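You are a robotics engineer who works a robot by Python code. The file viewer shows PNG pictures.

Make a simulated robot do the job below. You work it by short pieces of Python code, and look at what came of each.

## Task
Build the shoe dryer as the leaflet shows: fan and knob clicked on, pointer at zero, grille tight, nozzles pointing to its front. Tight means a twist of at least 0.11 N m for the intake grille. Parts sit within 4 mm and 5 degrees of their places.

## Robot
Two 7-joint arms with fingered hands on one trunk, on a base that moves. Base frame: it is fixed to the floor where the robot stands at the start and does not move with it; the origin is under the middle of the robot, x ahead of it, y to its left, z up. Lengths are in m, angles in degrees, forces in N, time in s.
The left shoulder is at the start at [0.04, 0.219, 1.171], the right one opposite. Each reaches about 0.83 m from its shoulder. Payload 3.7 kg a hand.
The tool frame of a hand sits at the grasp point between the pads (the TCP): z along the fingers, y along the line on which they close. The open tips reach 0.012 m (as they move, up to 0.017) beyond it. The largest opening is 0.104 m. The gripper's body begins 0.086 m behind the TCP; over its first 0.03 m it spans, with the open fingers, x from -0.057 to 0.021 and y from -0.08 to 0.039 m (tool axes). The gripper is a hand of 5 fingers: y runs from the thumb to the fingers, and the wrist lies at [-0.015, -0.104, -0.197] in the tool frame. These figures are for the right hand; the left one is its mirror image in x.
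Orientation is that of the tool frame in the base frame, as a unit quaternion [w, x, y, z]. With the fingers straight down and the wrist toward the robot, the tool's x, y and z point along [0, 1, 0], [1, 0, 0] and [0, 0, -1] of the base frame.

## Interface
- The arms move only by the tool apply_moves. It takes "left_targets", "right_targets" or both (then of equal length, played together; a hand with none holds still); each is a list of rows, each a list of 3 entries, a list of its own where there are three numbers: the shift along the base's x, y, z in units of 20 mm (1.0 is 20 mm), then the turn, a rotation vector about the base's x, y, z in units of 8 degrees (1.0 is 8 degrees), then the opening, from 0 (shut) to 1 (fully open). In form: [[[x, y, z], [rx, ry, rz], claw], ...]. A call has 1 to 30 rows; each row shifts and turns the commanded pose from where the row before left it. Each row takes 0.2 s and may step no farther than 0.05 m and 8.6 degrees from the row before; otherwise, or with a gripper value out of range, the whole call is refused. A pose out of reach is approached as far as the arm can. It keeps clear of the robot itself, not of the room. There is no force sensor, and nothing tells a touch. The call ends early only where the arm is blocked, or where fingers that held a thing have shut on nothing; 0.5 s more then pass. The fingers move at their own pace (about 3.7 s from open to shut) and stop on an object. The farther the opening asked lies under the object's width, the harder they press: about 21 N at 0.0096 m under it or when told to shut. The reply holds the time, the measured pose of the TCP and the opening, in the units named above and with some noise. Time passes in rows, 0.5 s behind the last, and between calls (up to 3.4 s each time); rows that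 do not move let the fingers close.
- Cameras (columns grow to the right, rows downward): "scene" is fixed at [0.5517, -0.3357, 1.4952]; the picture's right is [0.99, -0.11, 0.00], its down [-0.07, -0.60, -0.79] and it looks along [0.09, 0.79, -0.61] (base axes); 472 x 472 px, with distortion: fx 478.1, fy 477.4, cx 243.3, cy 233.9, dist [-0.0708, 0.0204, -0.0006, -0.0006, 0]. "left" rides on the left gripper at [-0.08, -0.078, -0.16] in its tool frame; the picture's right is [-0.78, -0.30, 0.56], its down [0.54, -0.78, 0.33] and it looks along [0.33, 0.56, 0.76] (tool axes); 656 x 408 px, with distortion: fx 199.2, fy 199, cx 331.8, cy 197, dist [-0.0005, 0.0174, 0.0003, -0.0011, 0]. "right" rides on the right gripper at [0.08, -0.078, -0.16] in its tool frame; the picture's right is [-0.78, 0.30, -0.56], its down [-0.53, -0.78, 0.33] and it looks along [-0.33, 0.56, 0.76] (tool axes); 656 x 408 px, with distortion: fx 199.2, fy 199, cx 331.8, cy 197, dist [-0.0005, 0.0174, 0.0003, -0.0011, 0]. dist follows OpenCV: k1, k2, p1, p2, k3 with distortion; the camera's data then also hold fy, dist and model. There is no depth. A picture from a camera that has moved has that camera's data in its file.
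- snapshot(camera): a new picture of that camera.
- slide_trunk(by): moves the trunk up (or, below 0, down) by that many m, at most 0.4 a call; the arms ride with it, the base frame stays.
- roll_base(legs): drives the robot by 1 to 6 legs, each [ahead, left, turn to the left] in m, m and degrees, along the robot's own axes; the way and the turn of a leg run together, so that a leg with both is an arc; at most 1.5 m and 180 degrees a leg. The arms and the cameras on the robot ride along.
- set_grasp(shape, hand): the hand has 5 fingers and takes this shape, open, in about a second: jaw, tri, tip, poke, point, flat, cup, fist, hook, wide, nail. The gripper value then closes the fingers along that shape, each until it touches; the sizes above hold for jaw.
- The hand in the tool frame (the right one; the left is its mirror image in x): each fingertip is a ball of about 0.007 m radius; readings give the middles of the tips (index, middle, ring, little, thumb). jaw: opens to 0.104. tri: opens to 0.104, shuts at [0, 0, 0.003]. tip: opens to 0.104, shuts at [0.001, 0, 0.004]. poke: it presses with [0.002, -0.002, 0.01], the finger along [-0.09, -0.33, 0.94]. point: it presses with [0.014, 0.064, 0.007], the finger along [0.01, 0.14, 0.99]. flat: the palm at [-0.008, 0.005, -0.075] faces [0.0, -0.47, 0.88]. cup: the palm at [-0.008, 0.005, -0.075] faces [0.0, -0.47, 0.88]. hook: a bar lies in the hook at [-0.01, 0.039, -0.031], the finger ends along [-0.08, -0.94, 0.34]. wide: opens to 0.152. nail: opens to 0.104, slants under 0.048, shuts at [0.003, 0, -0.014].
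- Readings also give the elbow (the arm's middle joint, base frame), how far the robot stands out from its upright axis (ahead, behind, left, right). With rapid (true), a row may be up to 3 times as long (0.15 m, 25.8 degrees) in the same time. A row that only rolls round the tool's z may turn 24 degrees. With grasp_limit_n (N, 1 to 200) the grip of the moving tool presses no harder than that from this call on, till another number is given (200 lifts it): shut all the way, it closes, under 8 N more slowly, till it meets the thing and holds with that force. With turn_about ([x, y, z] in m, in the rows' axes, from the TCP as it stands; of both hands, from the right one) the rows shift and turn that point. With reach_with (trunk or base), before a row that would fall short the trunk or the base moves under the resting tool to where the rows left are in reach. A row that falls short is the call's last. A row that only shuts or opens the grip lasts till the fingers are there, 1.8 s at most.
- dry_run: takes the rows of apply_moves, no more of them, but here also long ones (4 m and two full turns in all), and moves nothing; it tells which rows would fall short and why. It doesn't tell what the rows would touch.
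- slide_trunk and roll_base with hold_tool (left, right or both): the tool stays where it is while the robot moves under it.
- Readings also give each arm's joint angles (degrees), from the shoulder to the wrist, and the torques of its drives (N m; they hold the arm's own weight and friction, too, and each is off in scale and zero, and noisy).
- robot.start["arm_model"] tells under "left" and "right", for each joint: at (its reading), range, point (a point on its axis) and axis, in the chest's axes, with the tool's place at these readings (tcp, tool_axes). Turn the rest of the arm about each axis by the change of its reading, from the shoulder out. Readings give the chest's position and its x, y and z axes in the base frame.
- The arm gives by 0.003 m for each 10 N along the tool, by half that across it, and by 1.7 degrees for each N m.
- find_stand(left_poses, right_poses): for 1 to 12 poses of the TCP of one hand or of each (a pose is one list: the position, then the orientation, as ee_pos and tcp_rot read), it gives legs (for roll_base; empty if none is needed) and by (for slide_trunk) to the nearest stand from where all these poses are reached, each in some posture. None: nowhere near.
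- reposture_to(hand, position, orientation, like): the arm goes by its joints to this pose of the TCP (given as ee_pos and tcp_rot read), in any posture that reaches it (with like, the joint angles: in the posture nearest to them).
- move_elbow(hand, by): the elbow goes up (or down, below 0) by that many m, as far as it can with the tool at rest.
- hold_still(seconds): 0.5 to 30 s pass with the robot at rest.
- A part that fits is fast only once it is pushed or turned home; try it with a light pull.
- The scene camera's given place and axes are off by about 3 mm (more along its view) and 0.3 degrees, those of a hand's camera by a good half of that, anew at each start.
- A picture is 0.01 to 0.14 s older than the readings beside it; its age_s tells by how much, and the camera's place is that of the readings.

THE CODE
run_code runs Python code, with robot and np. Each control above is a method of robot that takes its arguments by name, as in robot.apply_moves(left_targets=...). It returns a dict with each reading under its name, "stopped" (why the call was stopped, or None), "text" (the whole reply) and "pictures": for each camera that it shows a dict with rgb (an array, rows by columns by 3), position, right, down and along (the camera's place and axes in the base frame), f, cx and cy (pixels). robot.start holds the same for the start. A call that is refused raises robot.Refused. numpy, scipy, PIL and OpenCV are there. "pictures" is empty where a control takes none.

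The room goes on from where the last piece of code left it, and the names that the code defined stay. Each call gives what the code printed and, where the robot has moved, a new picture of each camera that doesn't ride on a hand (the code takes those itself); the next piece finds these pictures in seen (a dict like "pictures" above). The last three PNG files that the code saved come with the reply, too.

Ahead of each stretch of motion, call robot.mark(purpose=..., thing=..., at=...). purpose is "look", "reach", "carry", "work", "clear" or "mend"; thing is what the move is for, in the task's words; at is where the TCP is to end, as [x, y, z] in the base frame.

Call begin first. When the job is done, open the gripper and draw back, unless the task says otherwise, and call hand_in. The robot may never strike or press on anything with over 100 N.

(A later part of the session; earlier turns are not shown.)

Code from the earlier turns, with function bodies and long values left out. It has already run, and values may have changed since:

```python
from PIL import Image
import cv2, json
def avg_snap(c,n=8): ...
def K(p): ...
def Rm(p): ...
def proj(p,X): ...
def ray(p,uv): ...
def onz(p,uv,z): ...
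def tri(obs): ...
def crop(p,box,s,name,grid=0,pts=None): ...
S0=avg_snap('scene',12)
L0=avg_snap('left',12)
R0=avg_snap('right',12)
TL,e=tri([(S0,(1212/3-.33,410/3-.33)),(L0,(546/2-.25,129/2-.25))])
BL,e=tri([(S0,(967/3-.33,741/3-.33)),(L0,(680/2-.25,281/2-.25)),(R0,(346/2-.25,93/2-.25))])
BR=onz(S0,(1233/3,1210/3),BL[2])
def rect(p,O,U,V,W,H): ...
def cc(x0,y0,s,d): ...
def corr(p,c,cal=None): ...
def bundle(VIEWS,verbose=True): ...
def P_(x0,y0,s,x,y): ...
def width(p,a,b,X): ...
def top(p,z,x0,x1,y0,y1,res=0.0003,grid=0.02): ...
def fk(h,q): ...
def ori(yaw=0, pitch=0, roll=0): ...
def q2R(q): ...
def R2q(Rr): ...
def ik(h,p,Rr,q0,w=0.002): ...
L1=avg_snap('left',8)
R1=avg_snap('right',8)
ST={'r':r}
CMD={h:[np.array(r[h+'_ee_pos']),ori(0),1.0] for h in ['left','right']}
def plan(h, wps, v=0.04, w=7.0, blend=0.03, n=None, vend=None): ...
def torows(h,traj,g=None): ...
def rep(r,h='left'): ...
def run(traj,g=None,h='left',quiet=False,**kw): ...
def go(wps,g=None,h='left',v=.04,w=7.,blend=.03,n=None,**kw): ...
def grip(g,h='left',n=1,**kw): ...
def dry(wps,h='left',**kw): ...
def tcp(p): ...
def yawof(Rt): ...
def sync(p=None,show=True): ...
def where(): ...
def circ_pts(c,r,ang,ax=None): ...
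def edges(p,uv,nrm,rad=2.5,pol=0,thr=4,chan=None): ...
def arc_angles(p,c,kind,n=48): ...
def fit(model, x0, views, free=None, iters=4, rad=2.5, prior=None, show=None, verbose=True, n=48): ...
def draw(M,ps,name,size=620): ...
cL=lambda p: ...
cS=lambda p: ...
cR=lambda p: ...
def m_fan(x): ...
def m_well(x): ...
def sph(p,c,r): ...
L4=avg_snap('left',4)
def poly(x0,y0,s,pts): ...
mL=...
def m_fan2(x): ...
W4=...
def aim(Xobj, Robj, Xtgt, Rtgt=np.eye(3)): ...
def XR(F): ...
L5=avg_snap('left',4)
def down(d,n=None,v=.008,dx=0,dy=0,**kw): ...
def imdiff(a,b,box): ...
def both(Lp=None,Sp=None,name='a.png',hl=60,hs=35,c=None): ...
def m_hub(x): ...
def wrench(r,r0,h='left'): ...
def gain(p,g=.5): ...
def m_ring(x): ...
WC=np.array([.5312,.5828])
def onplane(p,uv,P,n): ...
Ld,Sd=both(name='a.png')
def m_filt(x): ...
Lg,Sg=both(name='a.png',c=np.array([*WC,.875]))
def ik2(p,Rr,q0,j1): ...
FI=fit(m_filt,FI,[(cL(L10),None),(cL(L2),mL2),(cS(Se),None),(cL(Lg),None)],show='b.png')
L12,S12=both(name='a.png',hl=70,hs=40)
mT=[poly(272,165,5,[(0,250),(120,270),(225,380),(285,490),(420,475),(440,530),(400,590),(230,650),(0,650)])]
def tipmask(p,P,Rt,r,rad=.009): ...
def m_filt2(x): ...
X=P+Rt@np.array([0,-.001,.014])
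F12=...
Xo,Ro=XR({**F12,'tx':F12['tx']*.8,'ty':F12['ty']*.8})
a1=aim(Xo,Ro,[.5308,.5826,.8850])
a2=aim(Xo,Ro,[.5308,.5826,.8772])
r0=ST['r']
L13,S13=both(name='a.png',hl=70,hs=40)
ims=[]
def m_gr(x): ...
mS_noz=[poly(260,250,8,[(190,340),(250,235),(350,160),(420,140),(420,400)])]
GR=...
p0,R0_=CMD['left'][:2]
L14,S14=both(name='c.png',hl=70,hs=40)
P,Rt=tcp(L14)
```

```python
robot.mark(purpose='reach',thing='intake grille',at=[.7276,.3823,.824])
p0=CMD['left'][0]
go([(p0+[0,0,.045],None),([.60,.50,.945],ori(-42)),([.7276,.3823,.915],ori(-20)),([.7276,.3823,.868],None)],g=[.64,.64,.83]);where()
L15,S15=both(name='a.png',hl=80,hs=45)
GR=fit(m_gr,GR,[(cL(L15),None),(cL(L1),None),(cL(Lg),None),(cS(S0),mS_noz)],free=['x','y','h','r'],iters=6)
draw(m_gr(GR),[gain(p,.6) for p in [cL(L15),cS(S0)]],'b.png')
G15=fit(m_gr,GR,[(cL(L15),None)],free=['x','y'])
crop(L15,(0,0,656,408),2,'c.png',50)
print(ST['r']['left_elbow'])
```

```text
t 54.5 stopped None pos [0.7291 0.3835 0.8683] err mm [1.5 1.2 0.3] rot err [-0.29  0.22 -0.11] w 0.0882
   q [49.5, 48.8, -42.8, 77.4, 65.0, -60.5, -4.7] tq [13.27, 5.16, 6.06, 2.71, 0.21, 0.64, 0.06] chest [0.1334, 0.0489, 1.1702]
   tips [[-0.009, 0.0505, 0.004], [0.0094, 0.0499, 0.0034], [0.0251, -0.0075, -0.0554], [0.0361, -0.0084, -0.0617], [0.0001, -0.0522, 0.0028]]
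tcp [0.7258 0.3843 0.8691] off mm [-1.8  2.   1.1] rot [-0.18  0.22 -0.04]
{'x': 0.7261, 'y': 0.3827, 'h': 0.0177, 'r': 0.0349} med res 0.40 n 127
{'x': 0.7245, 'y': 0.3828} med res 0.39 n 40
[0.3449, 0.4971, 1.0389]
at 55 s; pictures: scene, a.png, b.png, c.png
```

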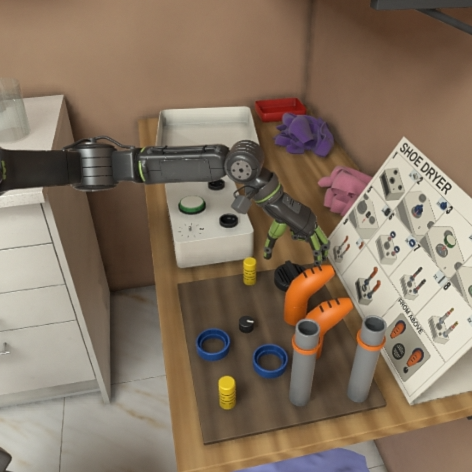

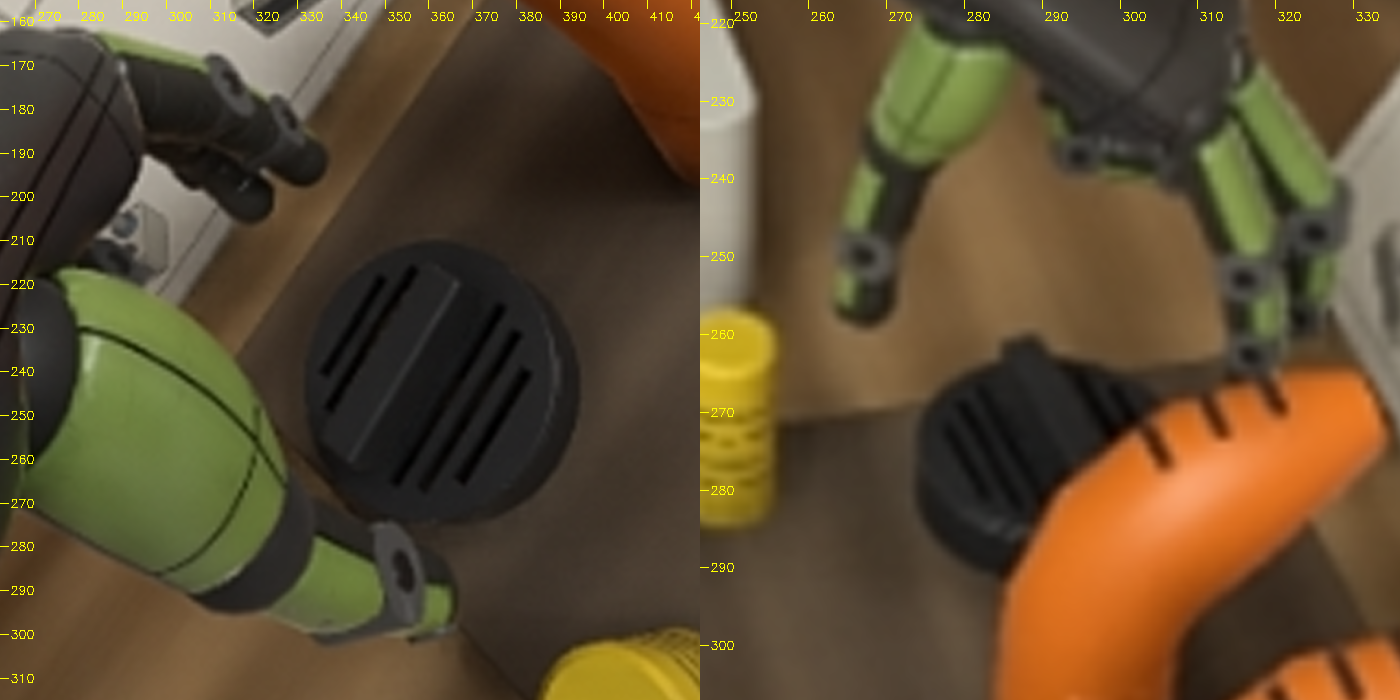

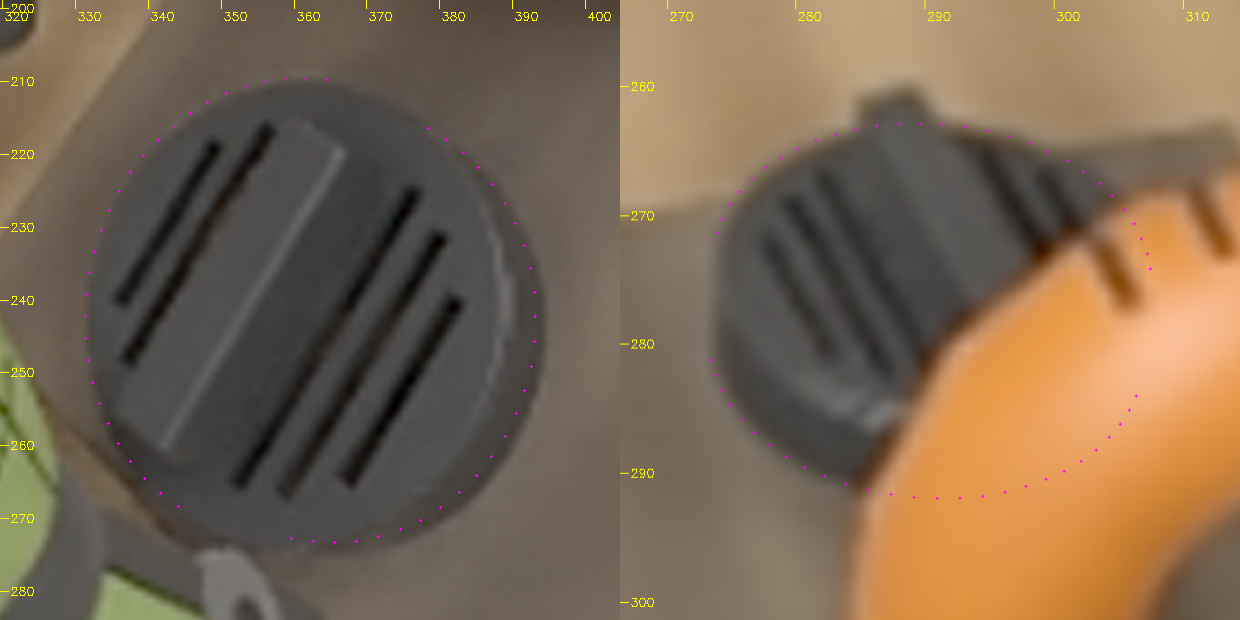

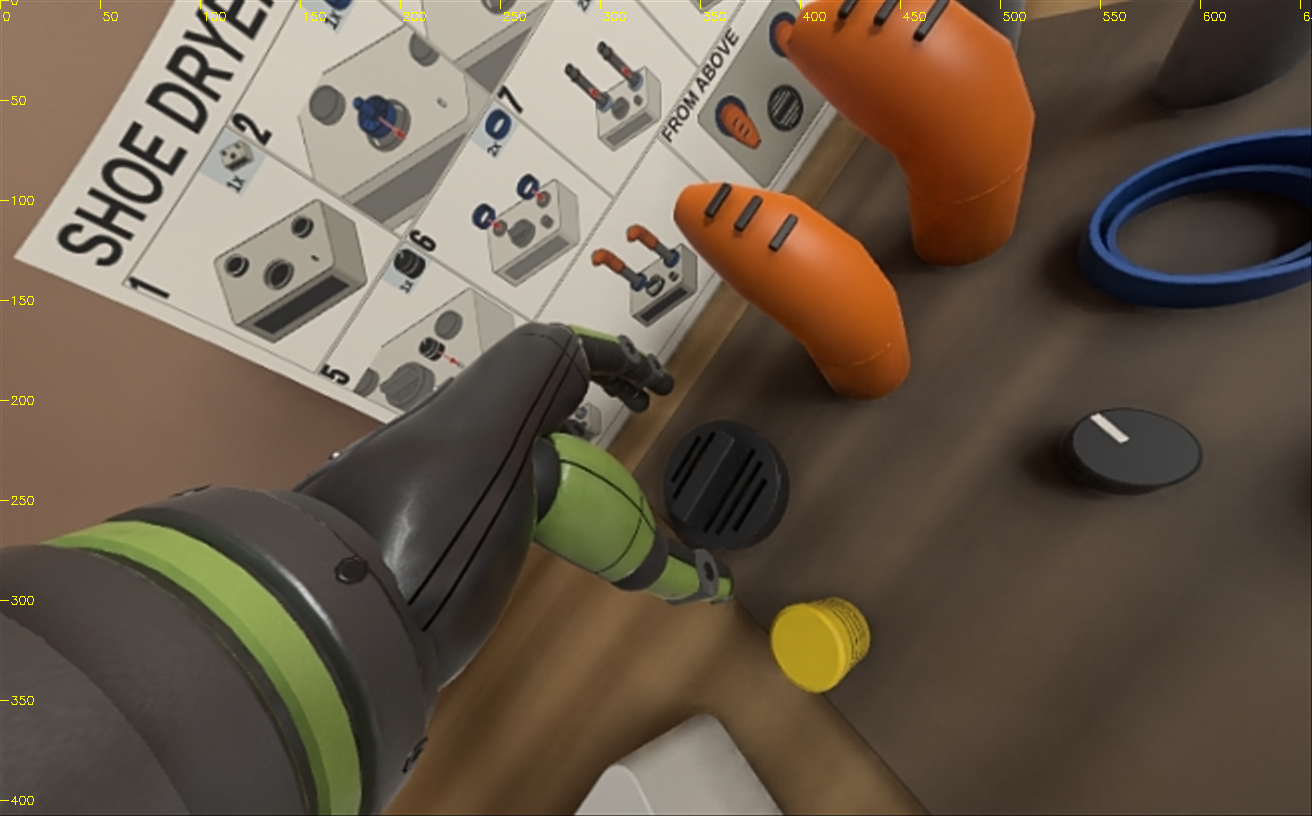

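```python
go([(CMD['left'][0]+[.0003,-.0018,-.044],None)],v=.02);where()
L16a=avg_snap('left',4)
r=grip(0,grasp_limit_n=10)
L16,S16=both(name='a.png',hl=70,hs=40)
p0=CMD['left'][0]
wp=[(p0+[0,0,.085],None),([.63,.49,.945],ori(25)),([*WC,.935],ori(70)),([*WC,.91],ori(70))]
dry(wp)
Image.fromarray(np.vstack([cv2.resize(rect(c,TL+(BR-BL)*.24+(BL-TL)*.38,(BR-BL)*.52,(BL-TL)*.34,1300,610),(1300,610)) for c in [cL(L15),cL(L16)]])).save('b.png')
Image.fromarray(np.vstack([cv2.resize(rect(c,TL+(BR-BL)*.3+(BL-TL)*.68,(BR-BL)*.68,(BL-TL)*.32,1400,475),(1400,475)) for c in [cL(L15),cL(L16)]])).save('c.png')
```

```text
t 56.0 stopped None pos [0.7274 0.3817 0.8238] err mm [-0.5  1.2 -0.2] rot err [-0.29  0.22 -0.2 ] w 0.0882
   q [45.9, 46.8, -43.4, 74.2, 63.7, -55.4, -6.5] tq [12.6, 5.15, 5.71, 2.49, 0.18, 0.57, 0.06] chest [0.1334, 0.0488, 1.1702]
   tips [[-0.009, 0.0505, 0.004], [0.0094, 0.0499, 0.0034], [0.0251, -0.0075, -0.0554], [0.0361, -0.0084, -0.0617], [0.0001, -0.0522, 0.0028]]
tcp [0.7256 0.38   0.8259] off mm [-2.3 -0.5  1.9] rot [-0.25  0.23 -0.14]
t 57.9 stopped None pos [0.7274 0.3818 0.8237] err mm [-0.5  1.3 -0.3] rot err [-0.29  0.22 -0.2 ] w 0.0652
   q [45.9, 46.8, -43.4, 74.2, 63.7, -55.4, -6.5] tq [13.27, 5.22, 5.89, 2.31, 0.11, 0.58, 0.12] chest [0.1334, 0.0489, 1.1702]
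   tips [[-0.0092, 0.0367, 0.0036], [0.0085, 0.0362, 0.0042], [0.0254, -0.0073, -0.0602], [0.0364, -0.008, -0.0654], [0.0006, -0.0418, 0.0031]]
every row is in reach
left fingertips at the last pose, as now bent (base frame): [[0.552, 0.614, 0.906], [0.535, 0.62, 0.906], [0.505, 0.585, 0.97], [0.494, 0.588, 0.976], [0.517, 0.543, 0.907]]
at 58 s; pictures: scene, a.png, b.png, c.png
```

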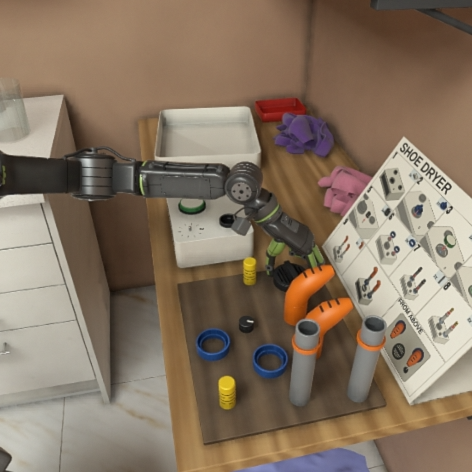

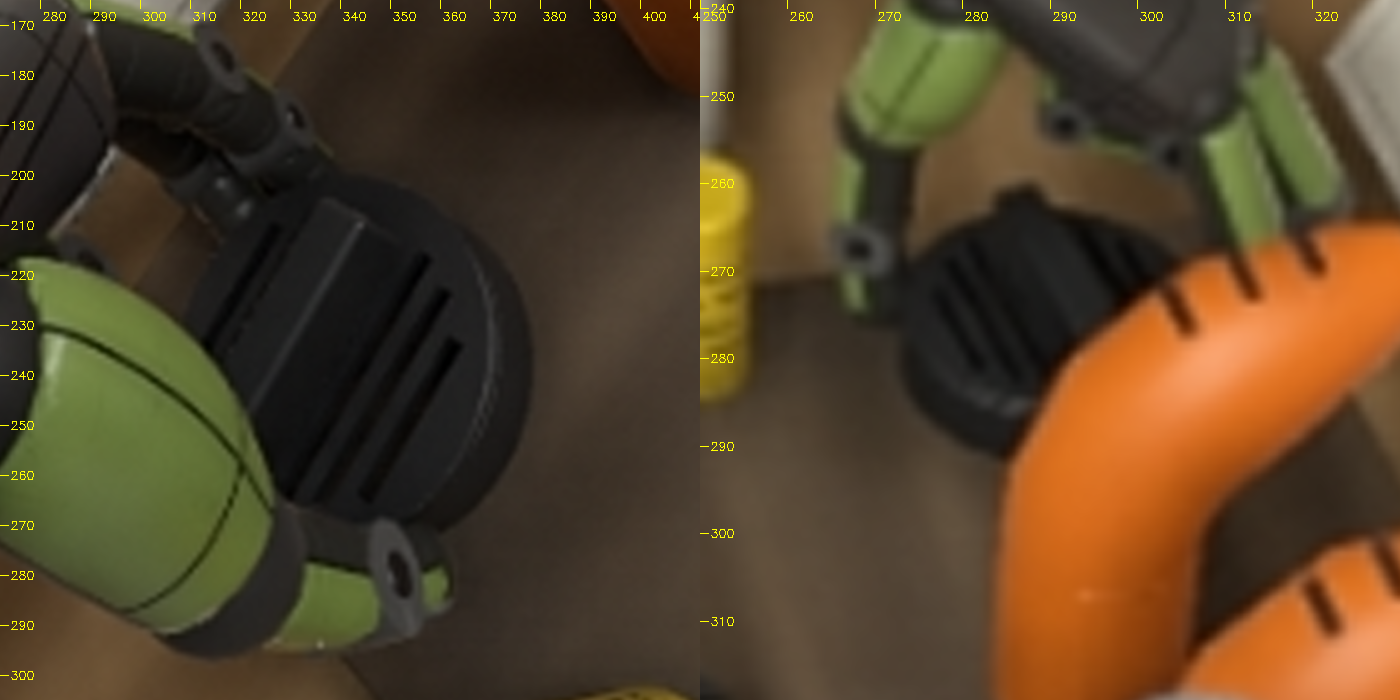

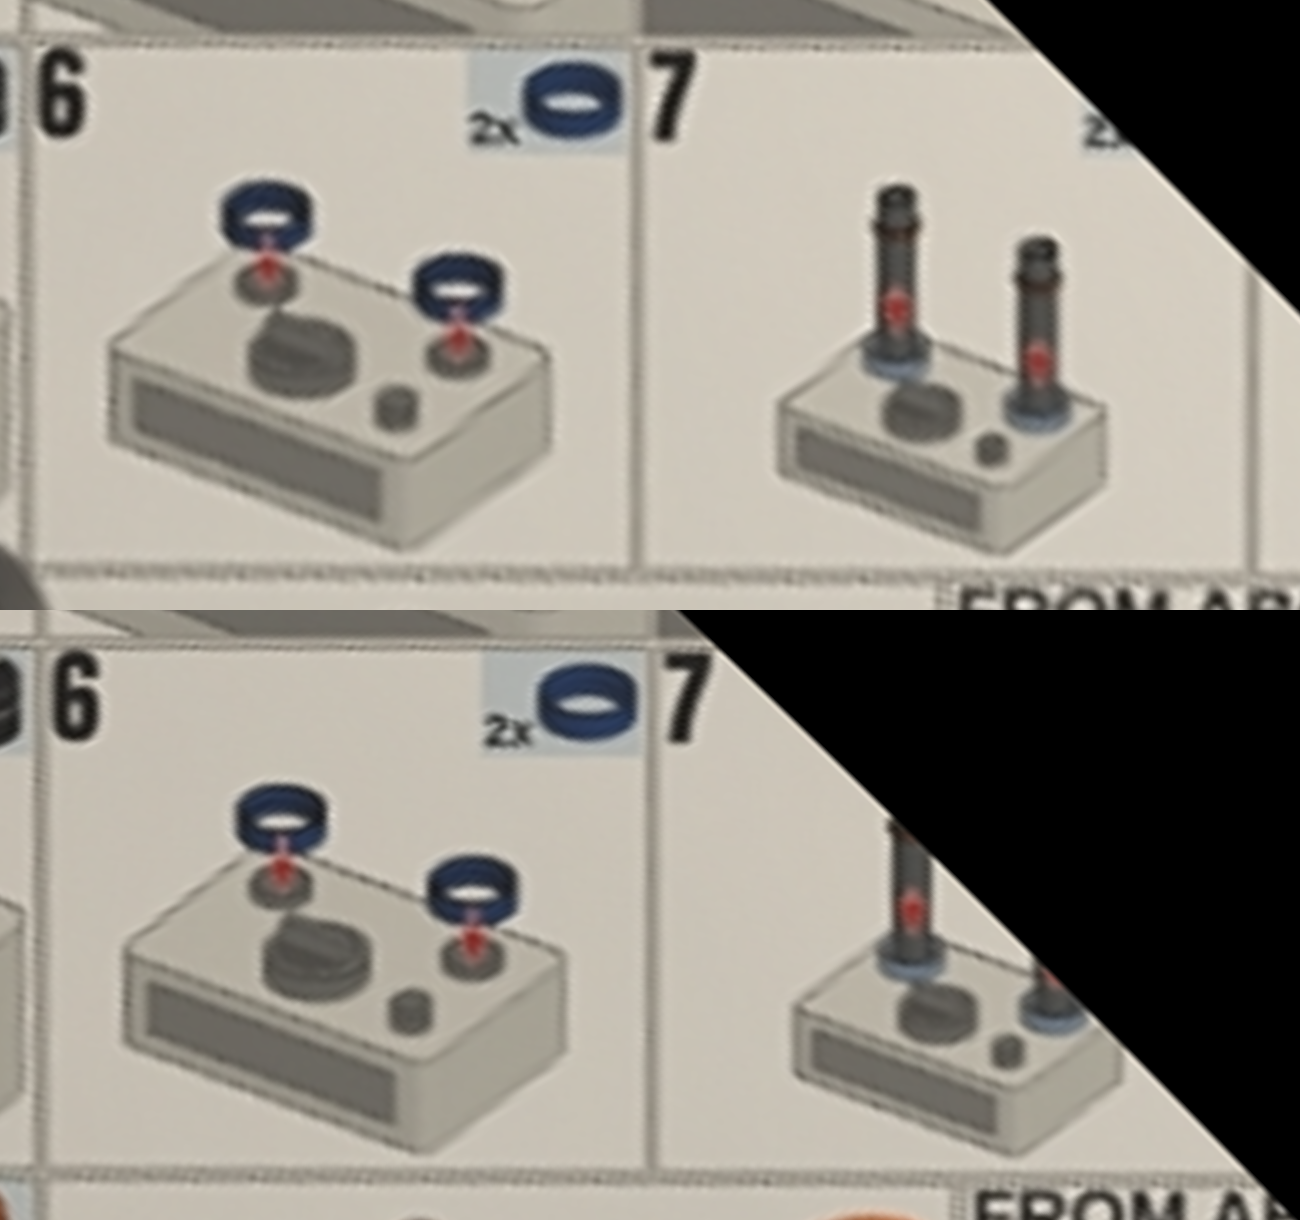

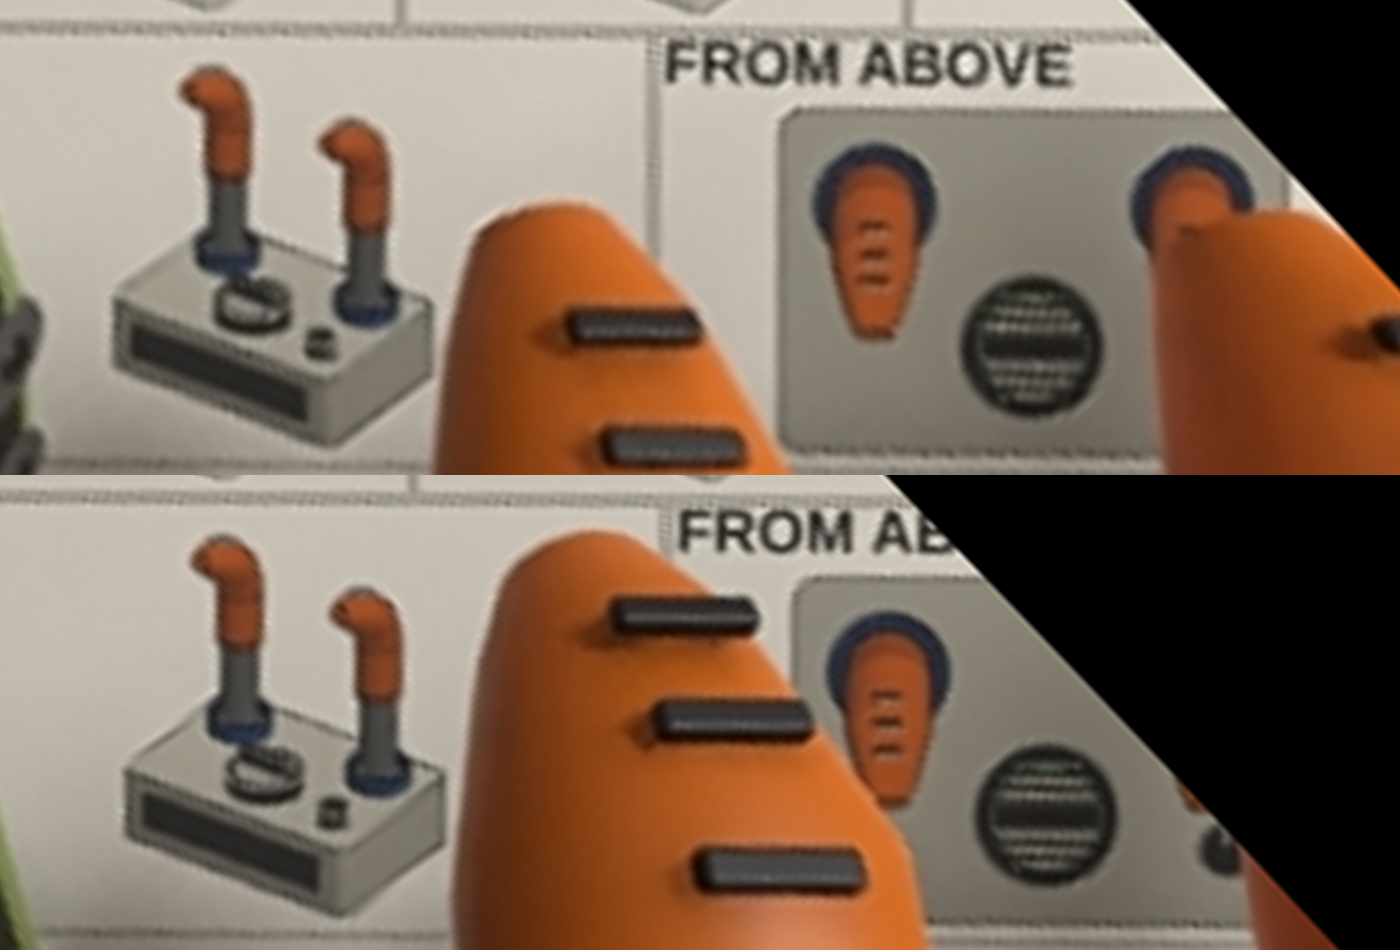

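```python
P,Rt=tcp(L16)
mT2=[poly(272,165,5,[(0,250),(120,270),(225,380),(285,490),(440,525),(460,600),(400,650),(230,670),(0,670)]),poly(272,165,5,[(100,0),(230,0),(345,170),(250,230),(190,300),(100,300)])]
G16=fit(m_gr,{**GR,'x':P[0]-.002,'y':P[1]},[(cL(L16),mT2)],free=['x','y'])
print('in tool',Rt.T@(XR(G16)[0]-P))
robot.mark(purpose='carry',thing='intake grille',at=[.532,.5847,.895])
Rg=ori(70);c=np.array([*WC,.909])+Rg@np.array([0,.002,0])
go([(p0+[0,0,.085],None),([.63,.49,.945],ori(25)),(c+[0,0,.022],Rg),(c,Rg)],v=.035,w=8);P,Rt=where()
print(ST['r']['left_elbow'])
L17,S17=both(name='a.png',hl=70,hs=40)
```

```text
{'x': 0.7233, 'y': 0.3809} med res 0.11 n 19
in tool [ 0.     -0.0025  0.016 ]
t 62.3 stopped None pos [0.5318 0.5836 0.9083] err mm [-0.1 -1.1 -0.7] rot err [ 0.13  0.09 -0.15] w 0.0627
   q [27.7, 84.8, -36.4, 109.4, 45.7, -86.4, 95.9] tq [6.74, 9.85, 6.25, -0.51, -0.73, -0.4, 0.12] chest [0.1325, 0.0499, 1.1706]
   tips [[-0.0092, 0.0367, 0.0036], [0.0085, 0.0362, 0.0042], [0.0256, -0.0035, -0.0643], [0.0371, -0.0054, -0.0701], [0.0006, -0.0418, 0.0031]]
tcp [0.5309 0.5842 0.9093] off mm [-1.  -0.4  0.3] rot [ 0.02  0.08 -0.02]
[0.2061, 0.5828, 1.1444]
at 62 s; pictures: scene, a.png
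```

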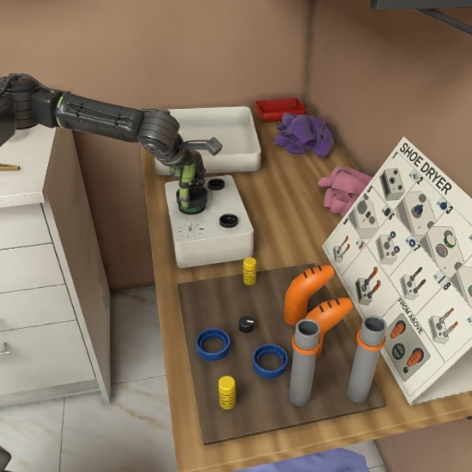

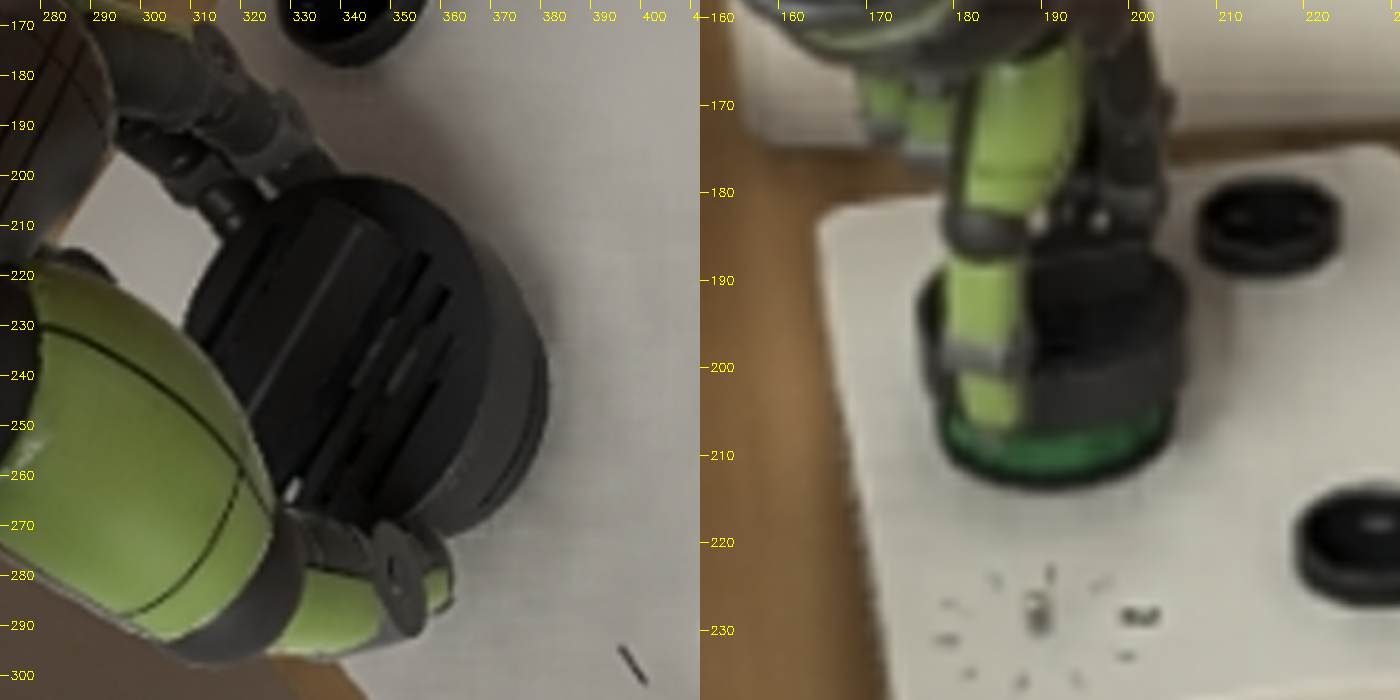

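```python
from scipy import ndimage as ndi
ZT=.8758
def blobs(p,c,half=.032,res=.0002,z=ZT):
    N=int(2*half/res)
    im=rect(p,np.array([c[0]+half,c[1]+half,z]),np.array([0,-2*half,0]),np.array([-2*half,0,0]),N,N).astype(float).mean(2)
    bg=ndi.gaussian_filter(ndi.grey_closing(ndi.gaussian_filter(im,2),size=(45,45)),5)
    d=np.clip(1-im/np.maximum(bg,1),0,1)
    lab,n=ndi.label(ndi.binary_fill_holes(d>.12));out=[]
    for i in range(1,n+1):
        m=lab==i
        if m.sum()<60: continue
        v,u=ndi.center_of_mass(np.where(m,np.maximum(d-.08,0),0))
        out.append((c[0]+half-(v+.5)*res,c[1]+half-(u+.5)*res,m.sum()*res*res*1e6,bg[m].mean()))
    return np.array(out)
b4=blobs(cL(L4),(.526,.4935));print(b4)
TICK=np.array([b[:2] for b in b4 if .018<np.hypot(b[0]-.526,b[1]-.4935)<.028]);print(len(TICK))
def tickobs(p,tol=.0028):
    b=blobs(p,(.526,.4935));o={}
    for i,t in enumerate(TICK):
        if len(b)==0: break
        d=np.linalg.norm(b[:,:2]-t,axis=1);j=d.argmin()
        if d[j]<tol and b[j,3]>70:
            uv=proj(p,[*b[j,:2],ZT])[0]
            if 8<uv[0]<648 and 8<uv[1]<400: o['k%d'%i]=uv
    return o
NV=[]
for nm in ['L4','L5','L6','L7','L9','La','Ld','Le','Lg','L12','L13','L14','L17']:
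    p=globals()[nm];o=tickobs(cL(p))
    d=np.array([onz(cL(p),uv,ZT)[:2]-TICK[int(k[1:])] for k,uv in o.items()])*1e3
    print(nm,len(o),np.round(np.median(d,0),2),np.round(d.std(0),2));NV.append(('left',p,o))
for nm,c in [('L1','left'),('L2','left'),('S0','scene')]:
    p=corr(globals()[nm],c);o=tickobs(p)
    if o:
        d=np.array([onz(p,uv,ZT)[:2]-TICK[int(k[1:])] for k,uv in o.items()])*1e3;print(nm,len(o),np.round(np.median(d,0),2),np.round(d.std(0),2))
def m_sock(x):
    c=np.array([x['x'],x['y'],ZT])
    return [dict(c=c,r=x['r'],kind='near',pol=1),dict(c=c+[0,0,x['h']],r=x['r'],kind='far',pol=1)]
def reg(p):
    q=cL(p);o=tickobs(q)
    d=np.median([onz(q,uv,ZT)[:2]-TICK[int(k[1:])] for k,uv in o.items()],0)
    q['position']=q['position']-[*d,0];return q
SR=fit(m_sock,dict(x=.6098,y=.5126,r=.0205,h=.009),[(reg(L4),None),(reg(Lg),None),(reg(Ld),None),(reg(L17),None),(cS(S0),None)],show='b.png')
X=P+Rt@np.array([0,-.0025,.0155])
G17=fit(m_gr,{**GR,'x':X[0],'y':X[1],'z':X[2],'tx':0,'ty':0},[(reg(L17),mT2+[poly(272,165,5,[(510,290),(570,290),(570,530),(470,530)])]),(cS(S17),[poly(151,158,10,[(240,150),(470,150),(470,260),(460,420),(350,460),(240,450)])])],free=['x','y','z'],prior=dict(z=.001),show='c.png')
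print(X)
```

```text
[[  0.5501   0.4968  69.72   168.3264]
 [  0.5446   0.4812  13.32   166.0847]
 [  0.5414   0.5107  15.4    160.9851]
 [  0.5336   0.4725  14.84   165.4329]
 [  0.5274   0.4945  93.88   148.0327]
 [  0.5289   0.5164  16.     158.7453]
 [  0.52     0.4715  15.32   162.4419]
 [  0.5152   0.5145  14.84   157.6488]
 [  0.5082   0.4785  12.96   163.0314]
 [  0.5051   0.505   12.84   158.7676]
 [  0.5023   0.4912  14.48   160.0749]]
10
L4 10 [-0.  0.] [0. 0.]
L5 10 [-0.13 -0.56] [0.12 0.2 ]
L6 10 [-1.11 -0.73] [0.13 0.15]
L7 10 [-1.05 -0.69] [0.15 0.16]
L9 10 [-1.36  1.06] [0.13 0.18]
La 10 [-2.18 -0.51] [0.13 0.15]
Ld 10 [-0.71 -0.55] [0.1  0.14]
Le 10 [-1.05 -0.33] [0.12 0.17]
Lg 10 [-0.93 -0.9 ] [0.21 0.21]
L12 10 [-0.51 -0.87] [0.24 0.24]
L13 10 [-1.02 -0.37] [0.11 0.23]
L14 10 [-1.01 -0.37] [0.13 0.21]
L17 1 [-2.04 -1.61] [0. 0.]
L1 10 [-0.24 -0.21] [0.22 0.35]
L2 10 [-0.13 -0.79] [0.12 0.21]
S0 7 [-0.58 -0.31] [0.65 0.76]
{'x': 0.6091, 'y': 0.5131, 'r': 0.0203, 'h': 0.0099} med res 0.24 n 218
{'x': 0.5324, 'y': 0.5839, 'z': 0.8942} med res 0.20 n 28
[0.53   0.5819 0.8938]
at 62 s; pictures: b.png, c.png
```

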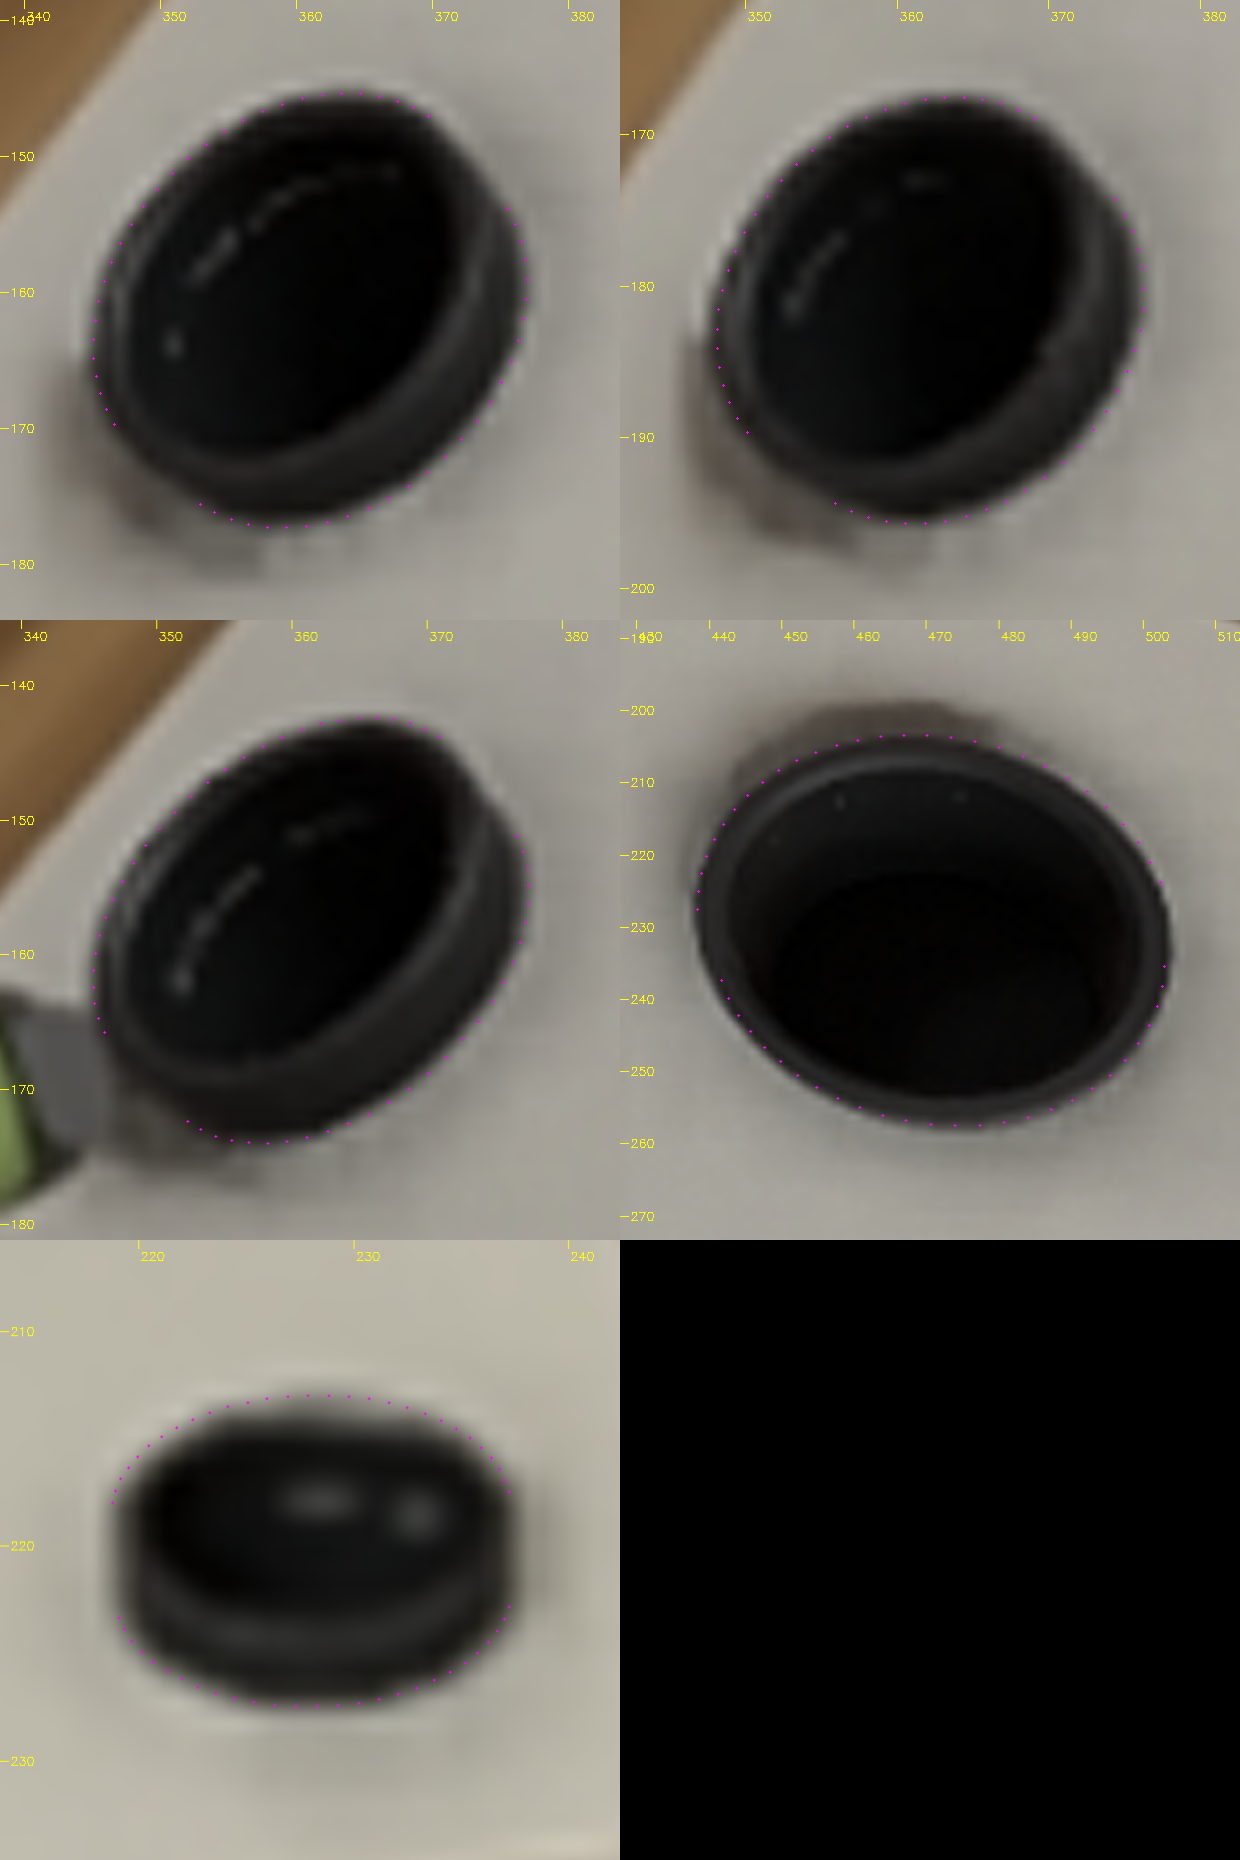

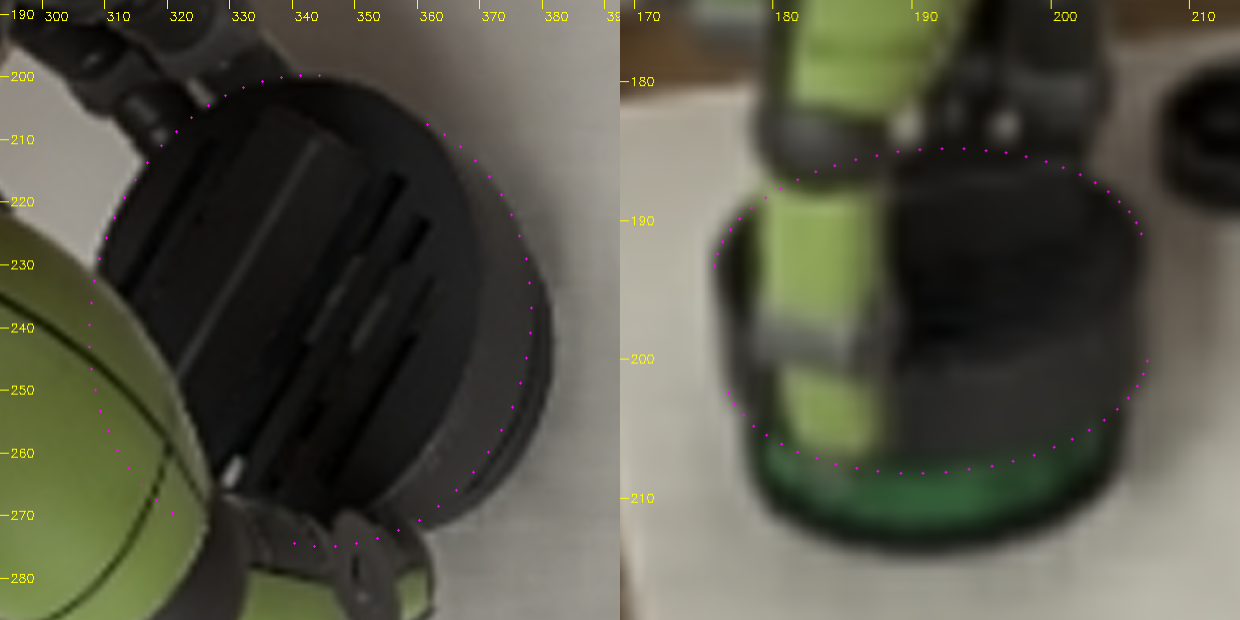

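```python
SR=fit(m_sock,SR,[(reg(L4),None),(reg(Lg),None),(reg(Ld),None),(reg(L1),None),(reg(L5),None)])
fit(m_sock,SR,[(cS(S0),None)],free=['x','y'])
SLs=fit(m_sock,{**SR,'x':.5926,'y':.6678},[(cS(S0),None)],free=['x','y'])
fit(m_well,W4,[(reg(Lg),None),(reg(Ld),mL),(reg(L1),None)],rad=1.5)
print('L17:')
fit(m_sock,SR,[(cL(L17),None)],free=['x','y'])
SL17=fit(lambda x:m_sock(x),SLs,[(cL(L17),None)],free=['x','y'],show='b.png')
fit(lambda x:[{**m_well(x)[0],'kind':(-40,15)}],W4,[(cL(L17),None)],free=['x','y'],show='c.png',n=120)
b=blobs(cL(L17),(.526,.4935))
for t in TICK:
    d=b[:,:2]-t;j=np.linalg.norm(d,axis=1).argmin();print(np.round(d[j]*1e3,1),np.round(b[j,2:]))
crop(L17,(280,130,520,408),4,'a.png',10)
```

```text
{'x': 0.6097, 'y': 0.5133, 'r': 0.0205, 'h': 0.0095} med res 0.12 n 220
{'x': 0.6094, 'y': 0.5124} med res 0.14 n 44
{'x': 0.5925, 'y': 0.6674} med res 0.15 n 44
{'x': 0.5313, 'y': 0.5828, 'z': 0.8757, 'ro': 0.031, 'ri': 0.0288, 'rw': 0.0246, 'h': 0.0073} med res 0.12 n 225
L17:
{'x': 0.6101, 'y': 0.5126} med res 0.49 n 33
{'x': 0.5895, 'y': 0.6652} med res 0.12 n 44
{'x': 0.529, 'y': 0.5807} med res 0.09 n 19
[-2.7 -1.6] [ 62. 165.]
[-2.5 -1.7] [ 10. 163.]
[-2.5 -1.9] [ 12. 162.]
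[-2.3 -1.7] [ 11. 163.]
[-2.6 -1.5] [ 14. 152.]
[-2.4 -1.6] [ 12. 159.]
[-2.4 -1.8] [ 12. 155.]
[-2.4 -1.5] [ 11. 157.]
[-2.4 -1.8] [ 12. 154.]
[-2.  -1.6] [ 12. 155.]
at 62 s; pictures: b.png, c.png, a.png
```

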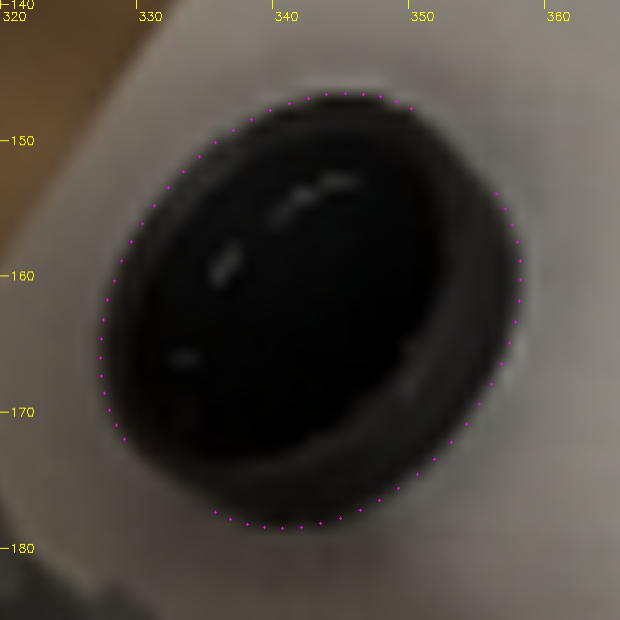

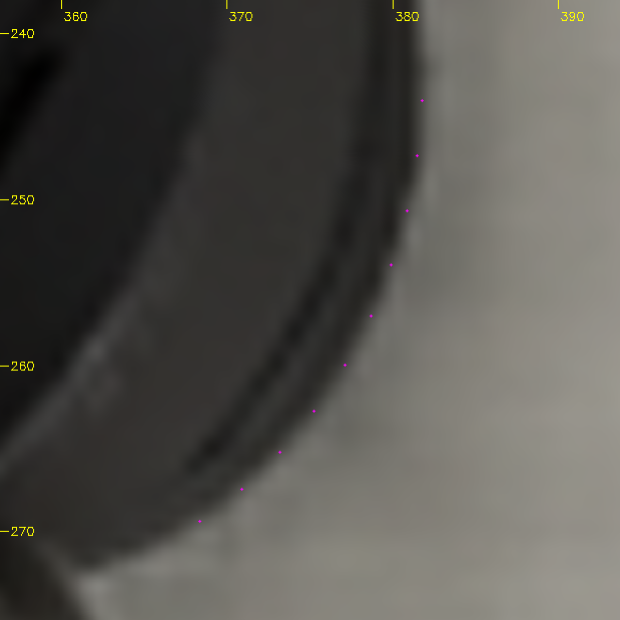

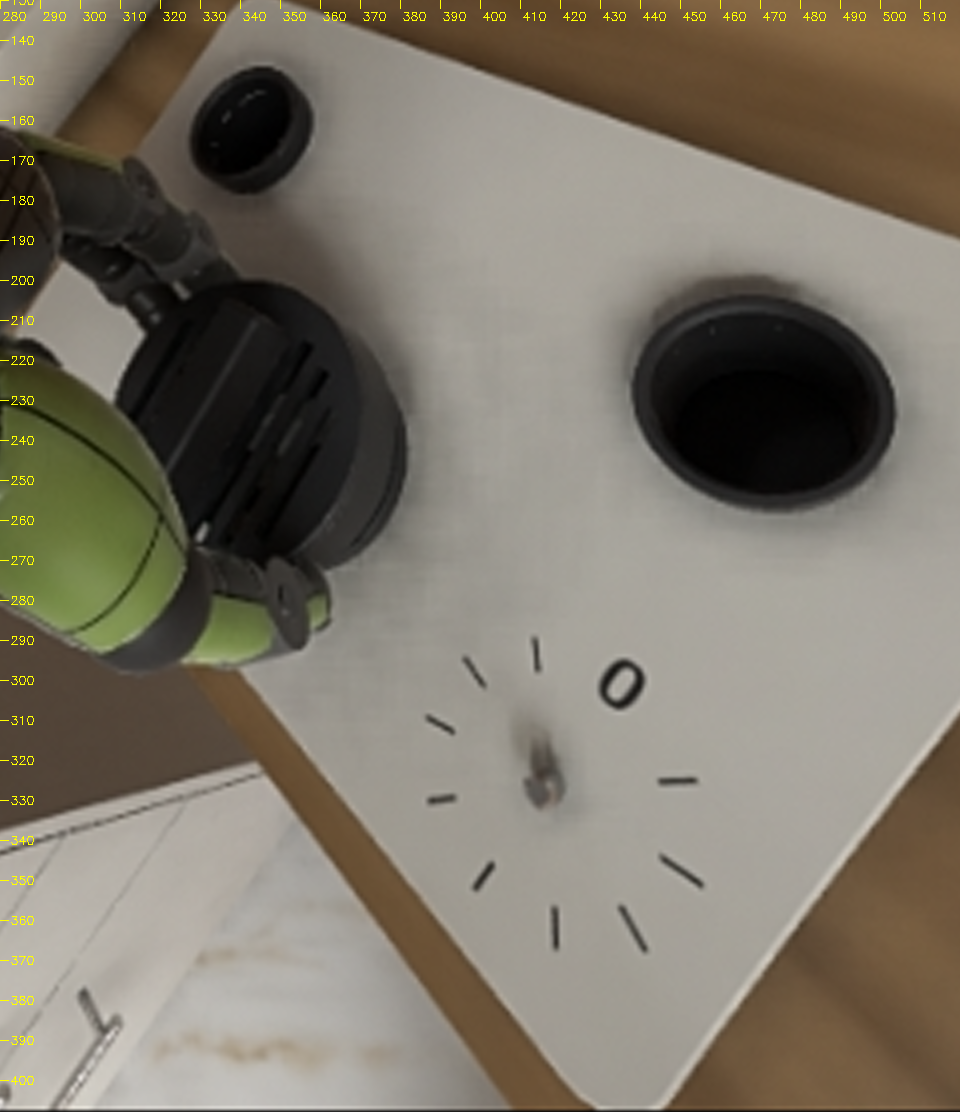

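```python
WC=np.array([.5313,.5828]);SRC=np.array([.6097,.5133]);SLC=np.array([.5924,.6679]);DC=TICK.mean(0);print(DC)
def reg(p,tol=.0045):
    q=cL(p);o=tickobs(q,tol)
    d=np.median([onz(q,uv,ZT)[:2]-TICK[int(k[1:])] for k,uv in o.items()],0)
    print('reg',len(o),np.round(d*1e3,1))
    q['position']=q['position']-[*d,0];return q
r0=ST['r'];p0=CMD['left'][0]+[-.0014,-.0012,0];Rg=CMD['left'][1]
r=run([(p0-[0,0,d],Rg) for d in [.003,.008,.012,.0145]]);where();print(wrench(r,r0))
L18,S18=both(name='a.png',hl=70,hs=40)
mG=mT2
G18=fit(m_gr,{**GR,'x':WC[0],'y':WC[1],'z':.880,'tx':0,'ty':0},[(reg(L18),mG),(cS(S18),[poly(151,163,10,[(240,150),(470,150),(500,260),(350,280),(350,460),(240,450)])])],free=['x','y','z'],show='c.png')
```

```text
[0.5249 0.4938]
t 63.6 stopped None pos [0.5311 0.5839 0.8951] err mm [0.6 0.4 0.6] rot err [ 0.11 -0.02 -0.15] w 0.0625
   q [26.3, 84.4, -37.3, 109.0, 44.4, -84.7, 97.3] tq [6.1, 11.49, 6.21, -0.56, -0.83, -0.46, 0.09] chest [0.1323, 0.0495, 1.1707]
   tips [[-0.0088, 0.0354, 0.0044], [0.0085, 0.0362, 0.0042], [0.0256, -0.0035, -0.0643], [0.0371, -0.0054, -0.0701], [-0.0009, -0.0431, 0.0032]]
tcp [0.5297 0.5838 0.8966] off mm [-0.8  0.3  2.1] rot [ 0.09 -0.02 -0.07]
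[-0.4  0.7  0.3]
reg 10 [-2.9 -1.7]
{'x': 0.5319, 'y': 0.5831, 'z': 0.8797} med res 0.27 n 47
at 64 s; pictures: scene, a.png, c.png
```

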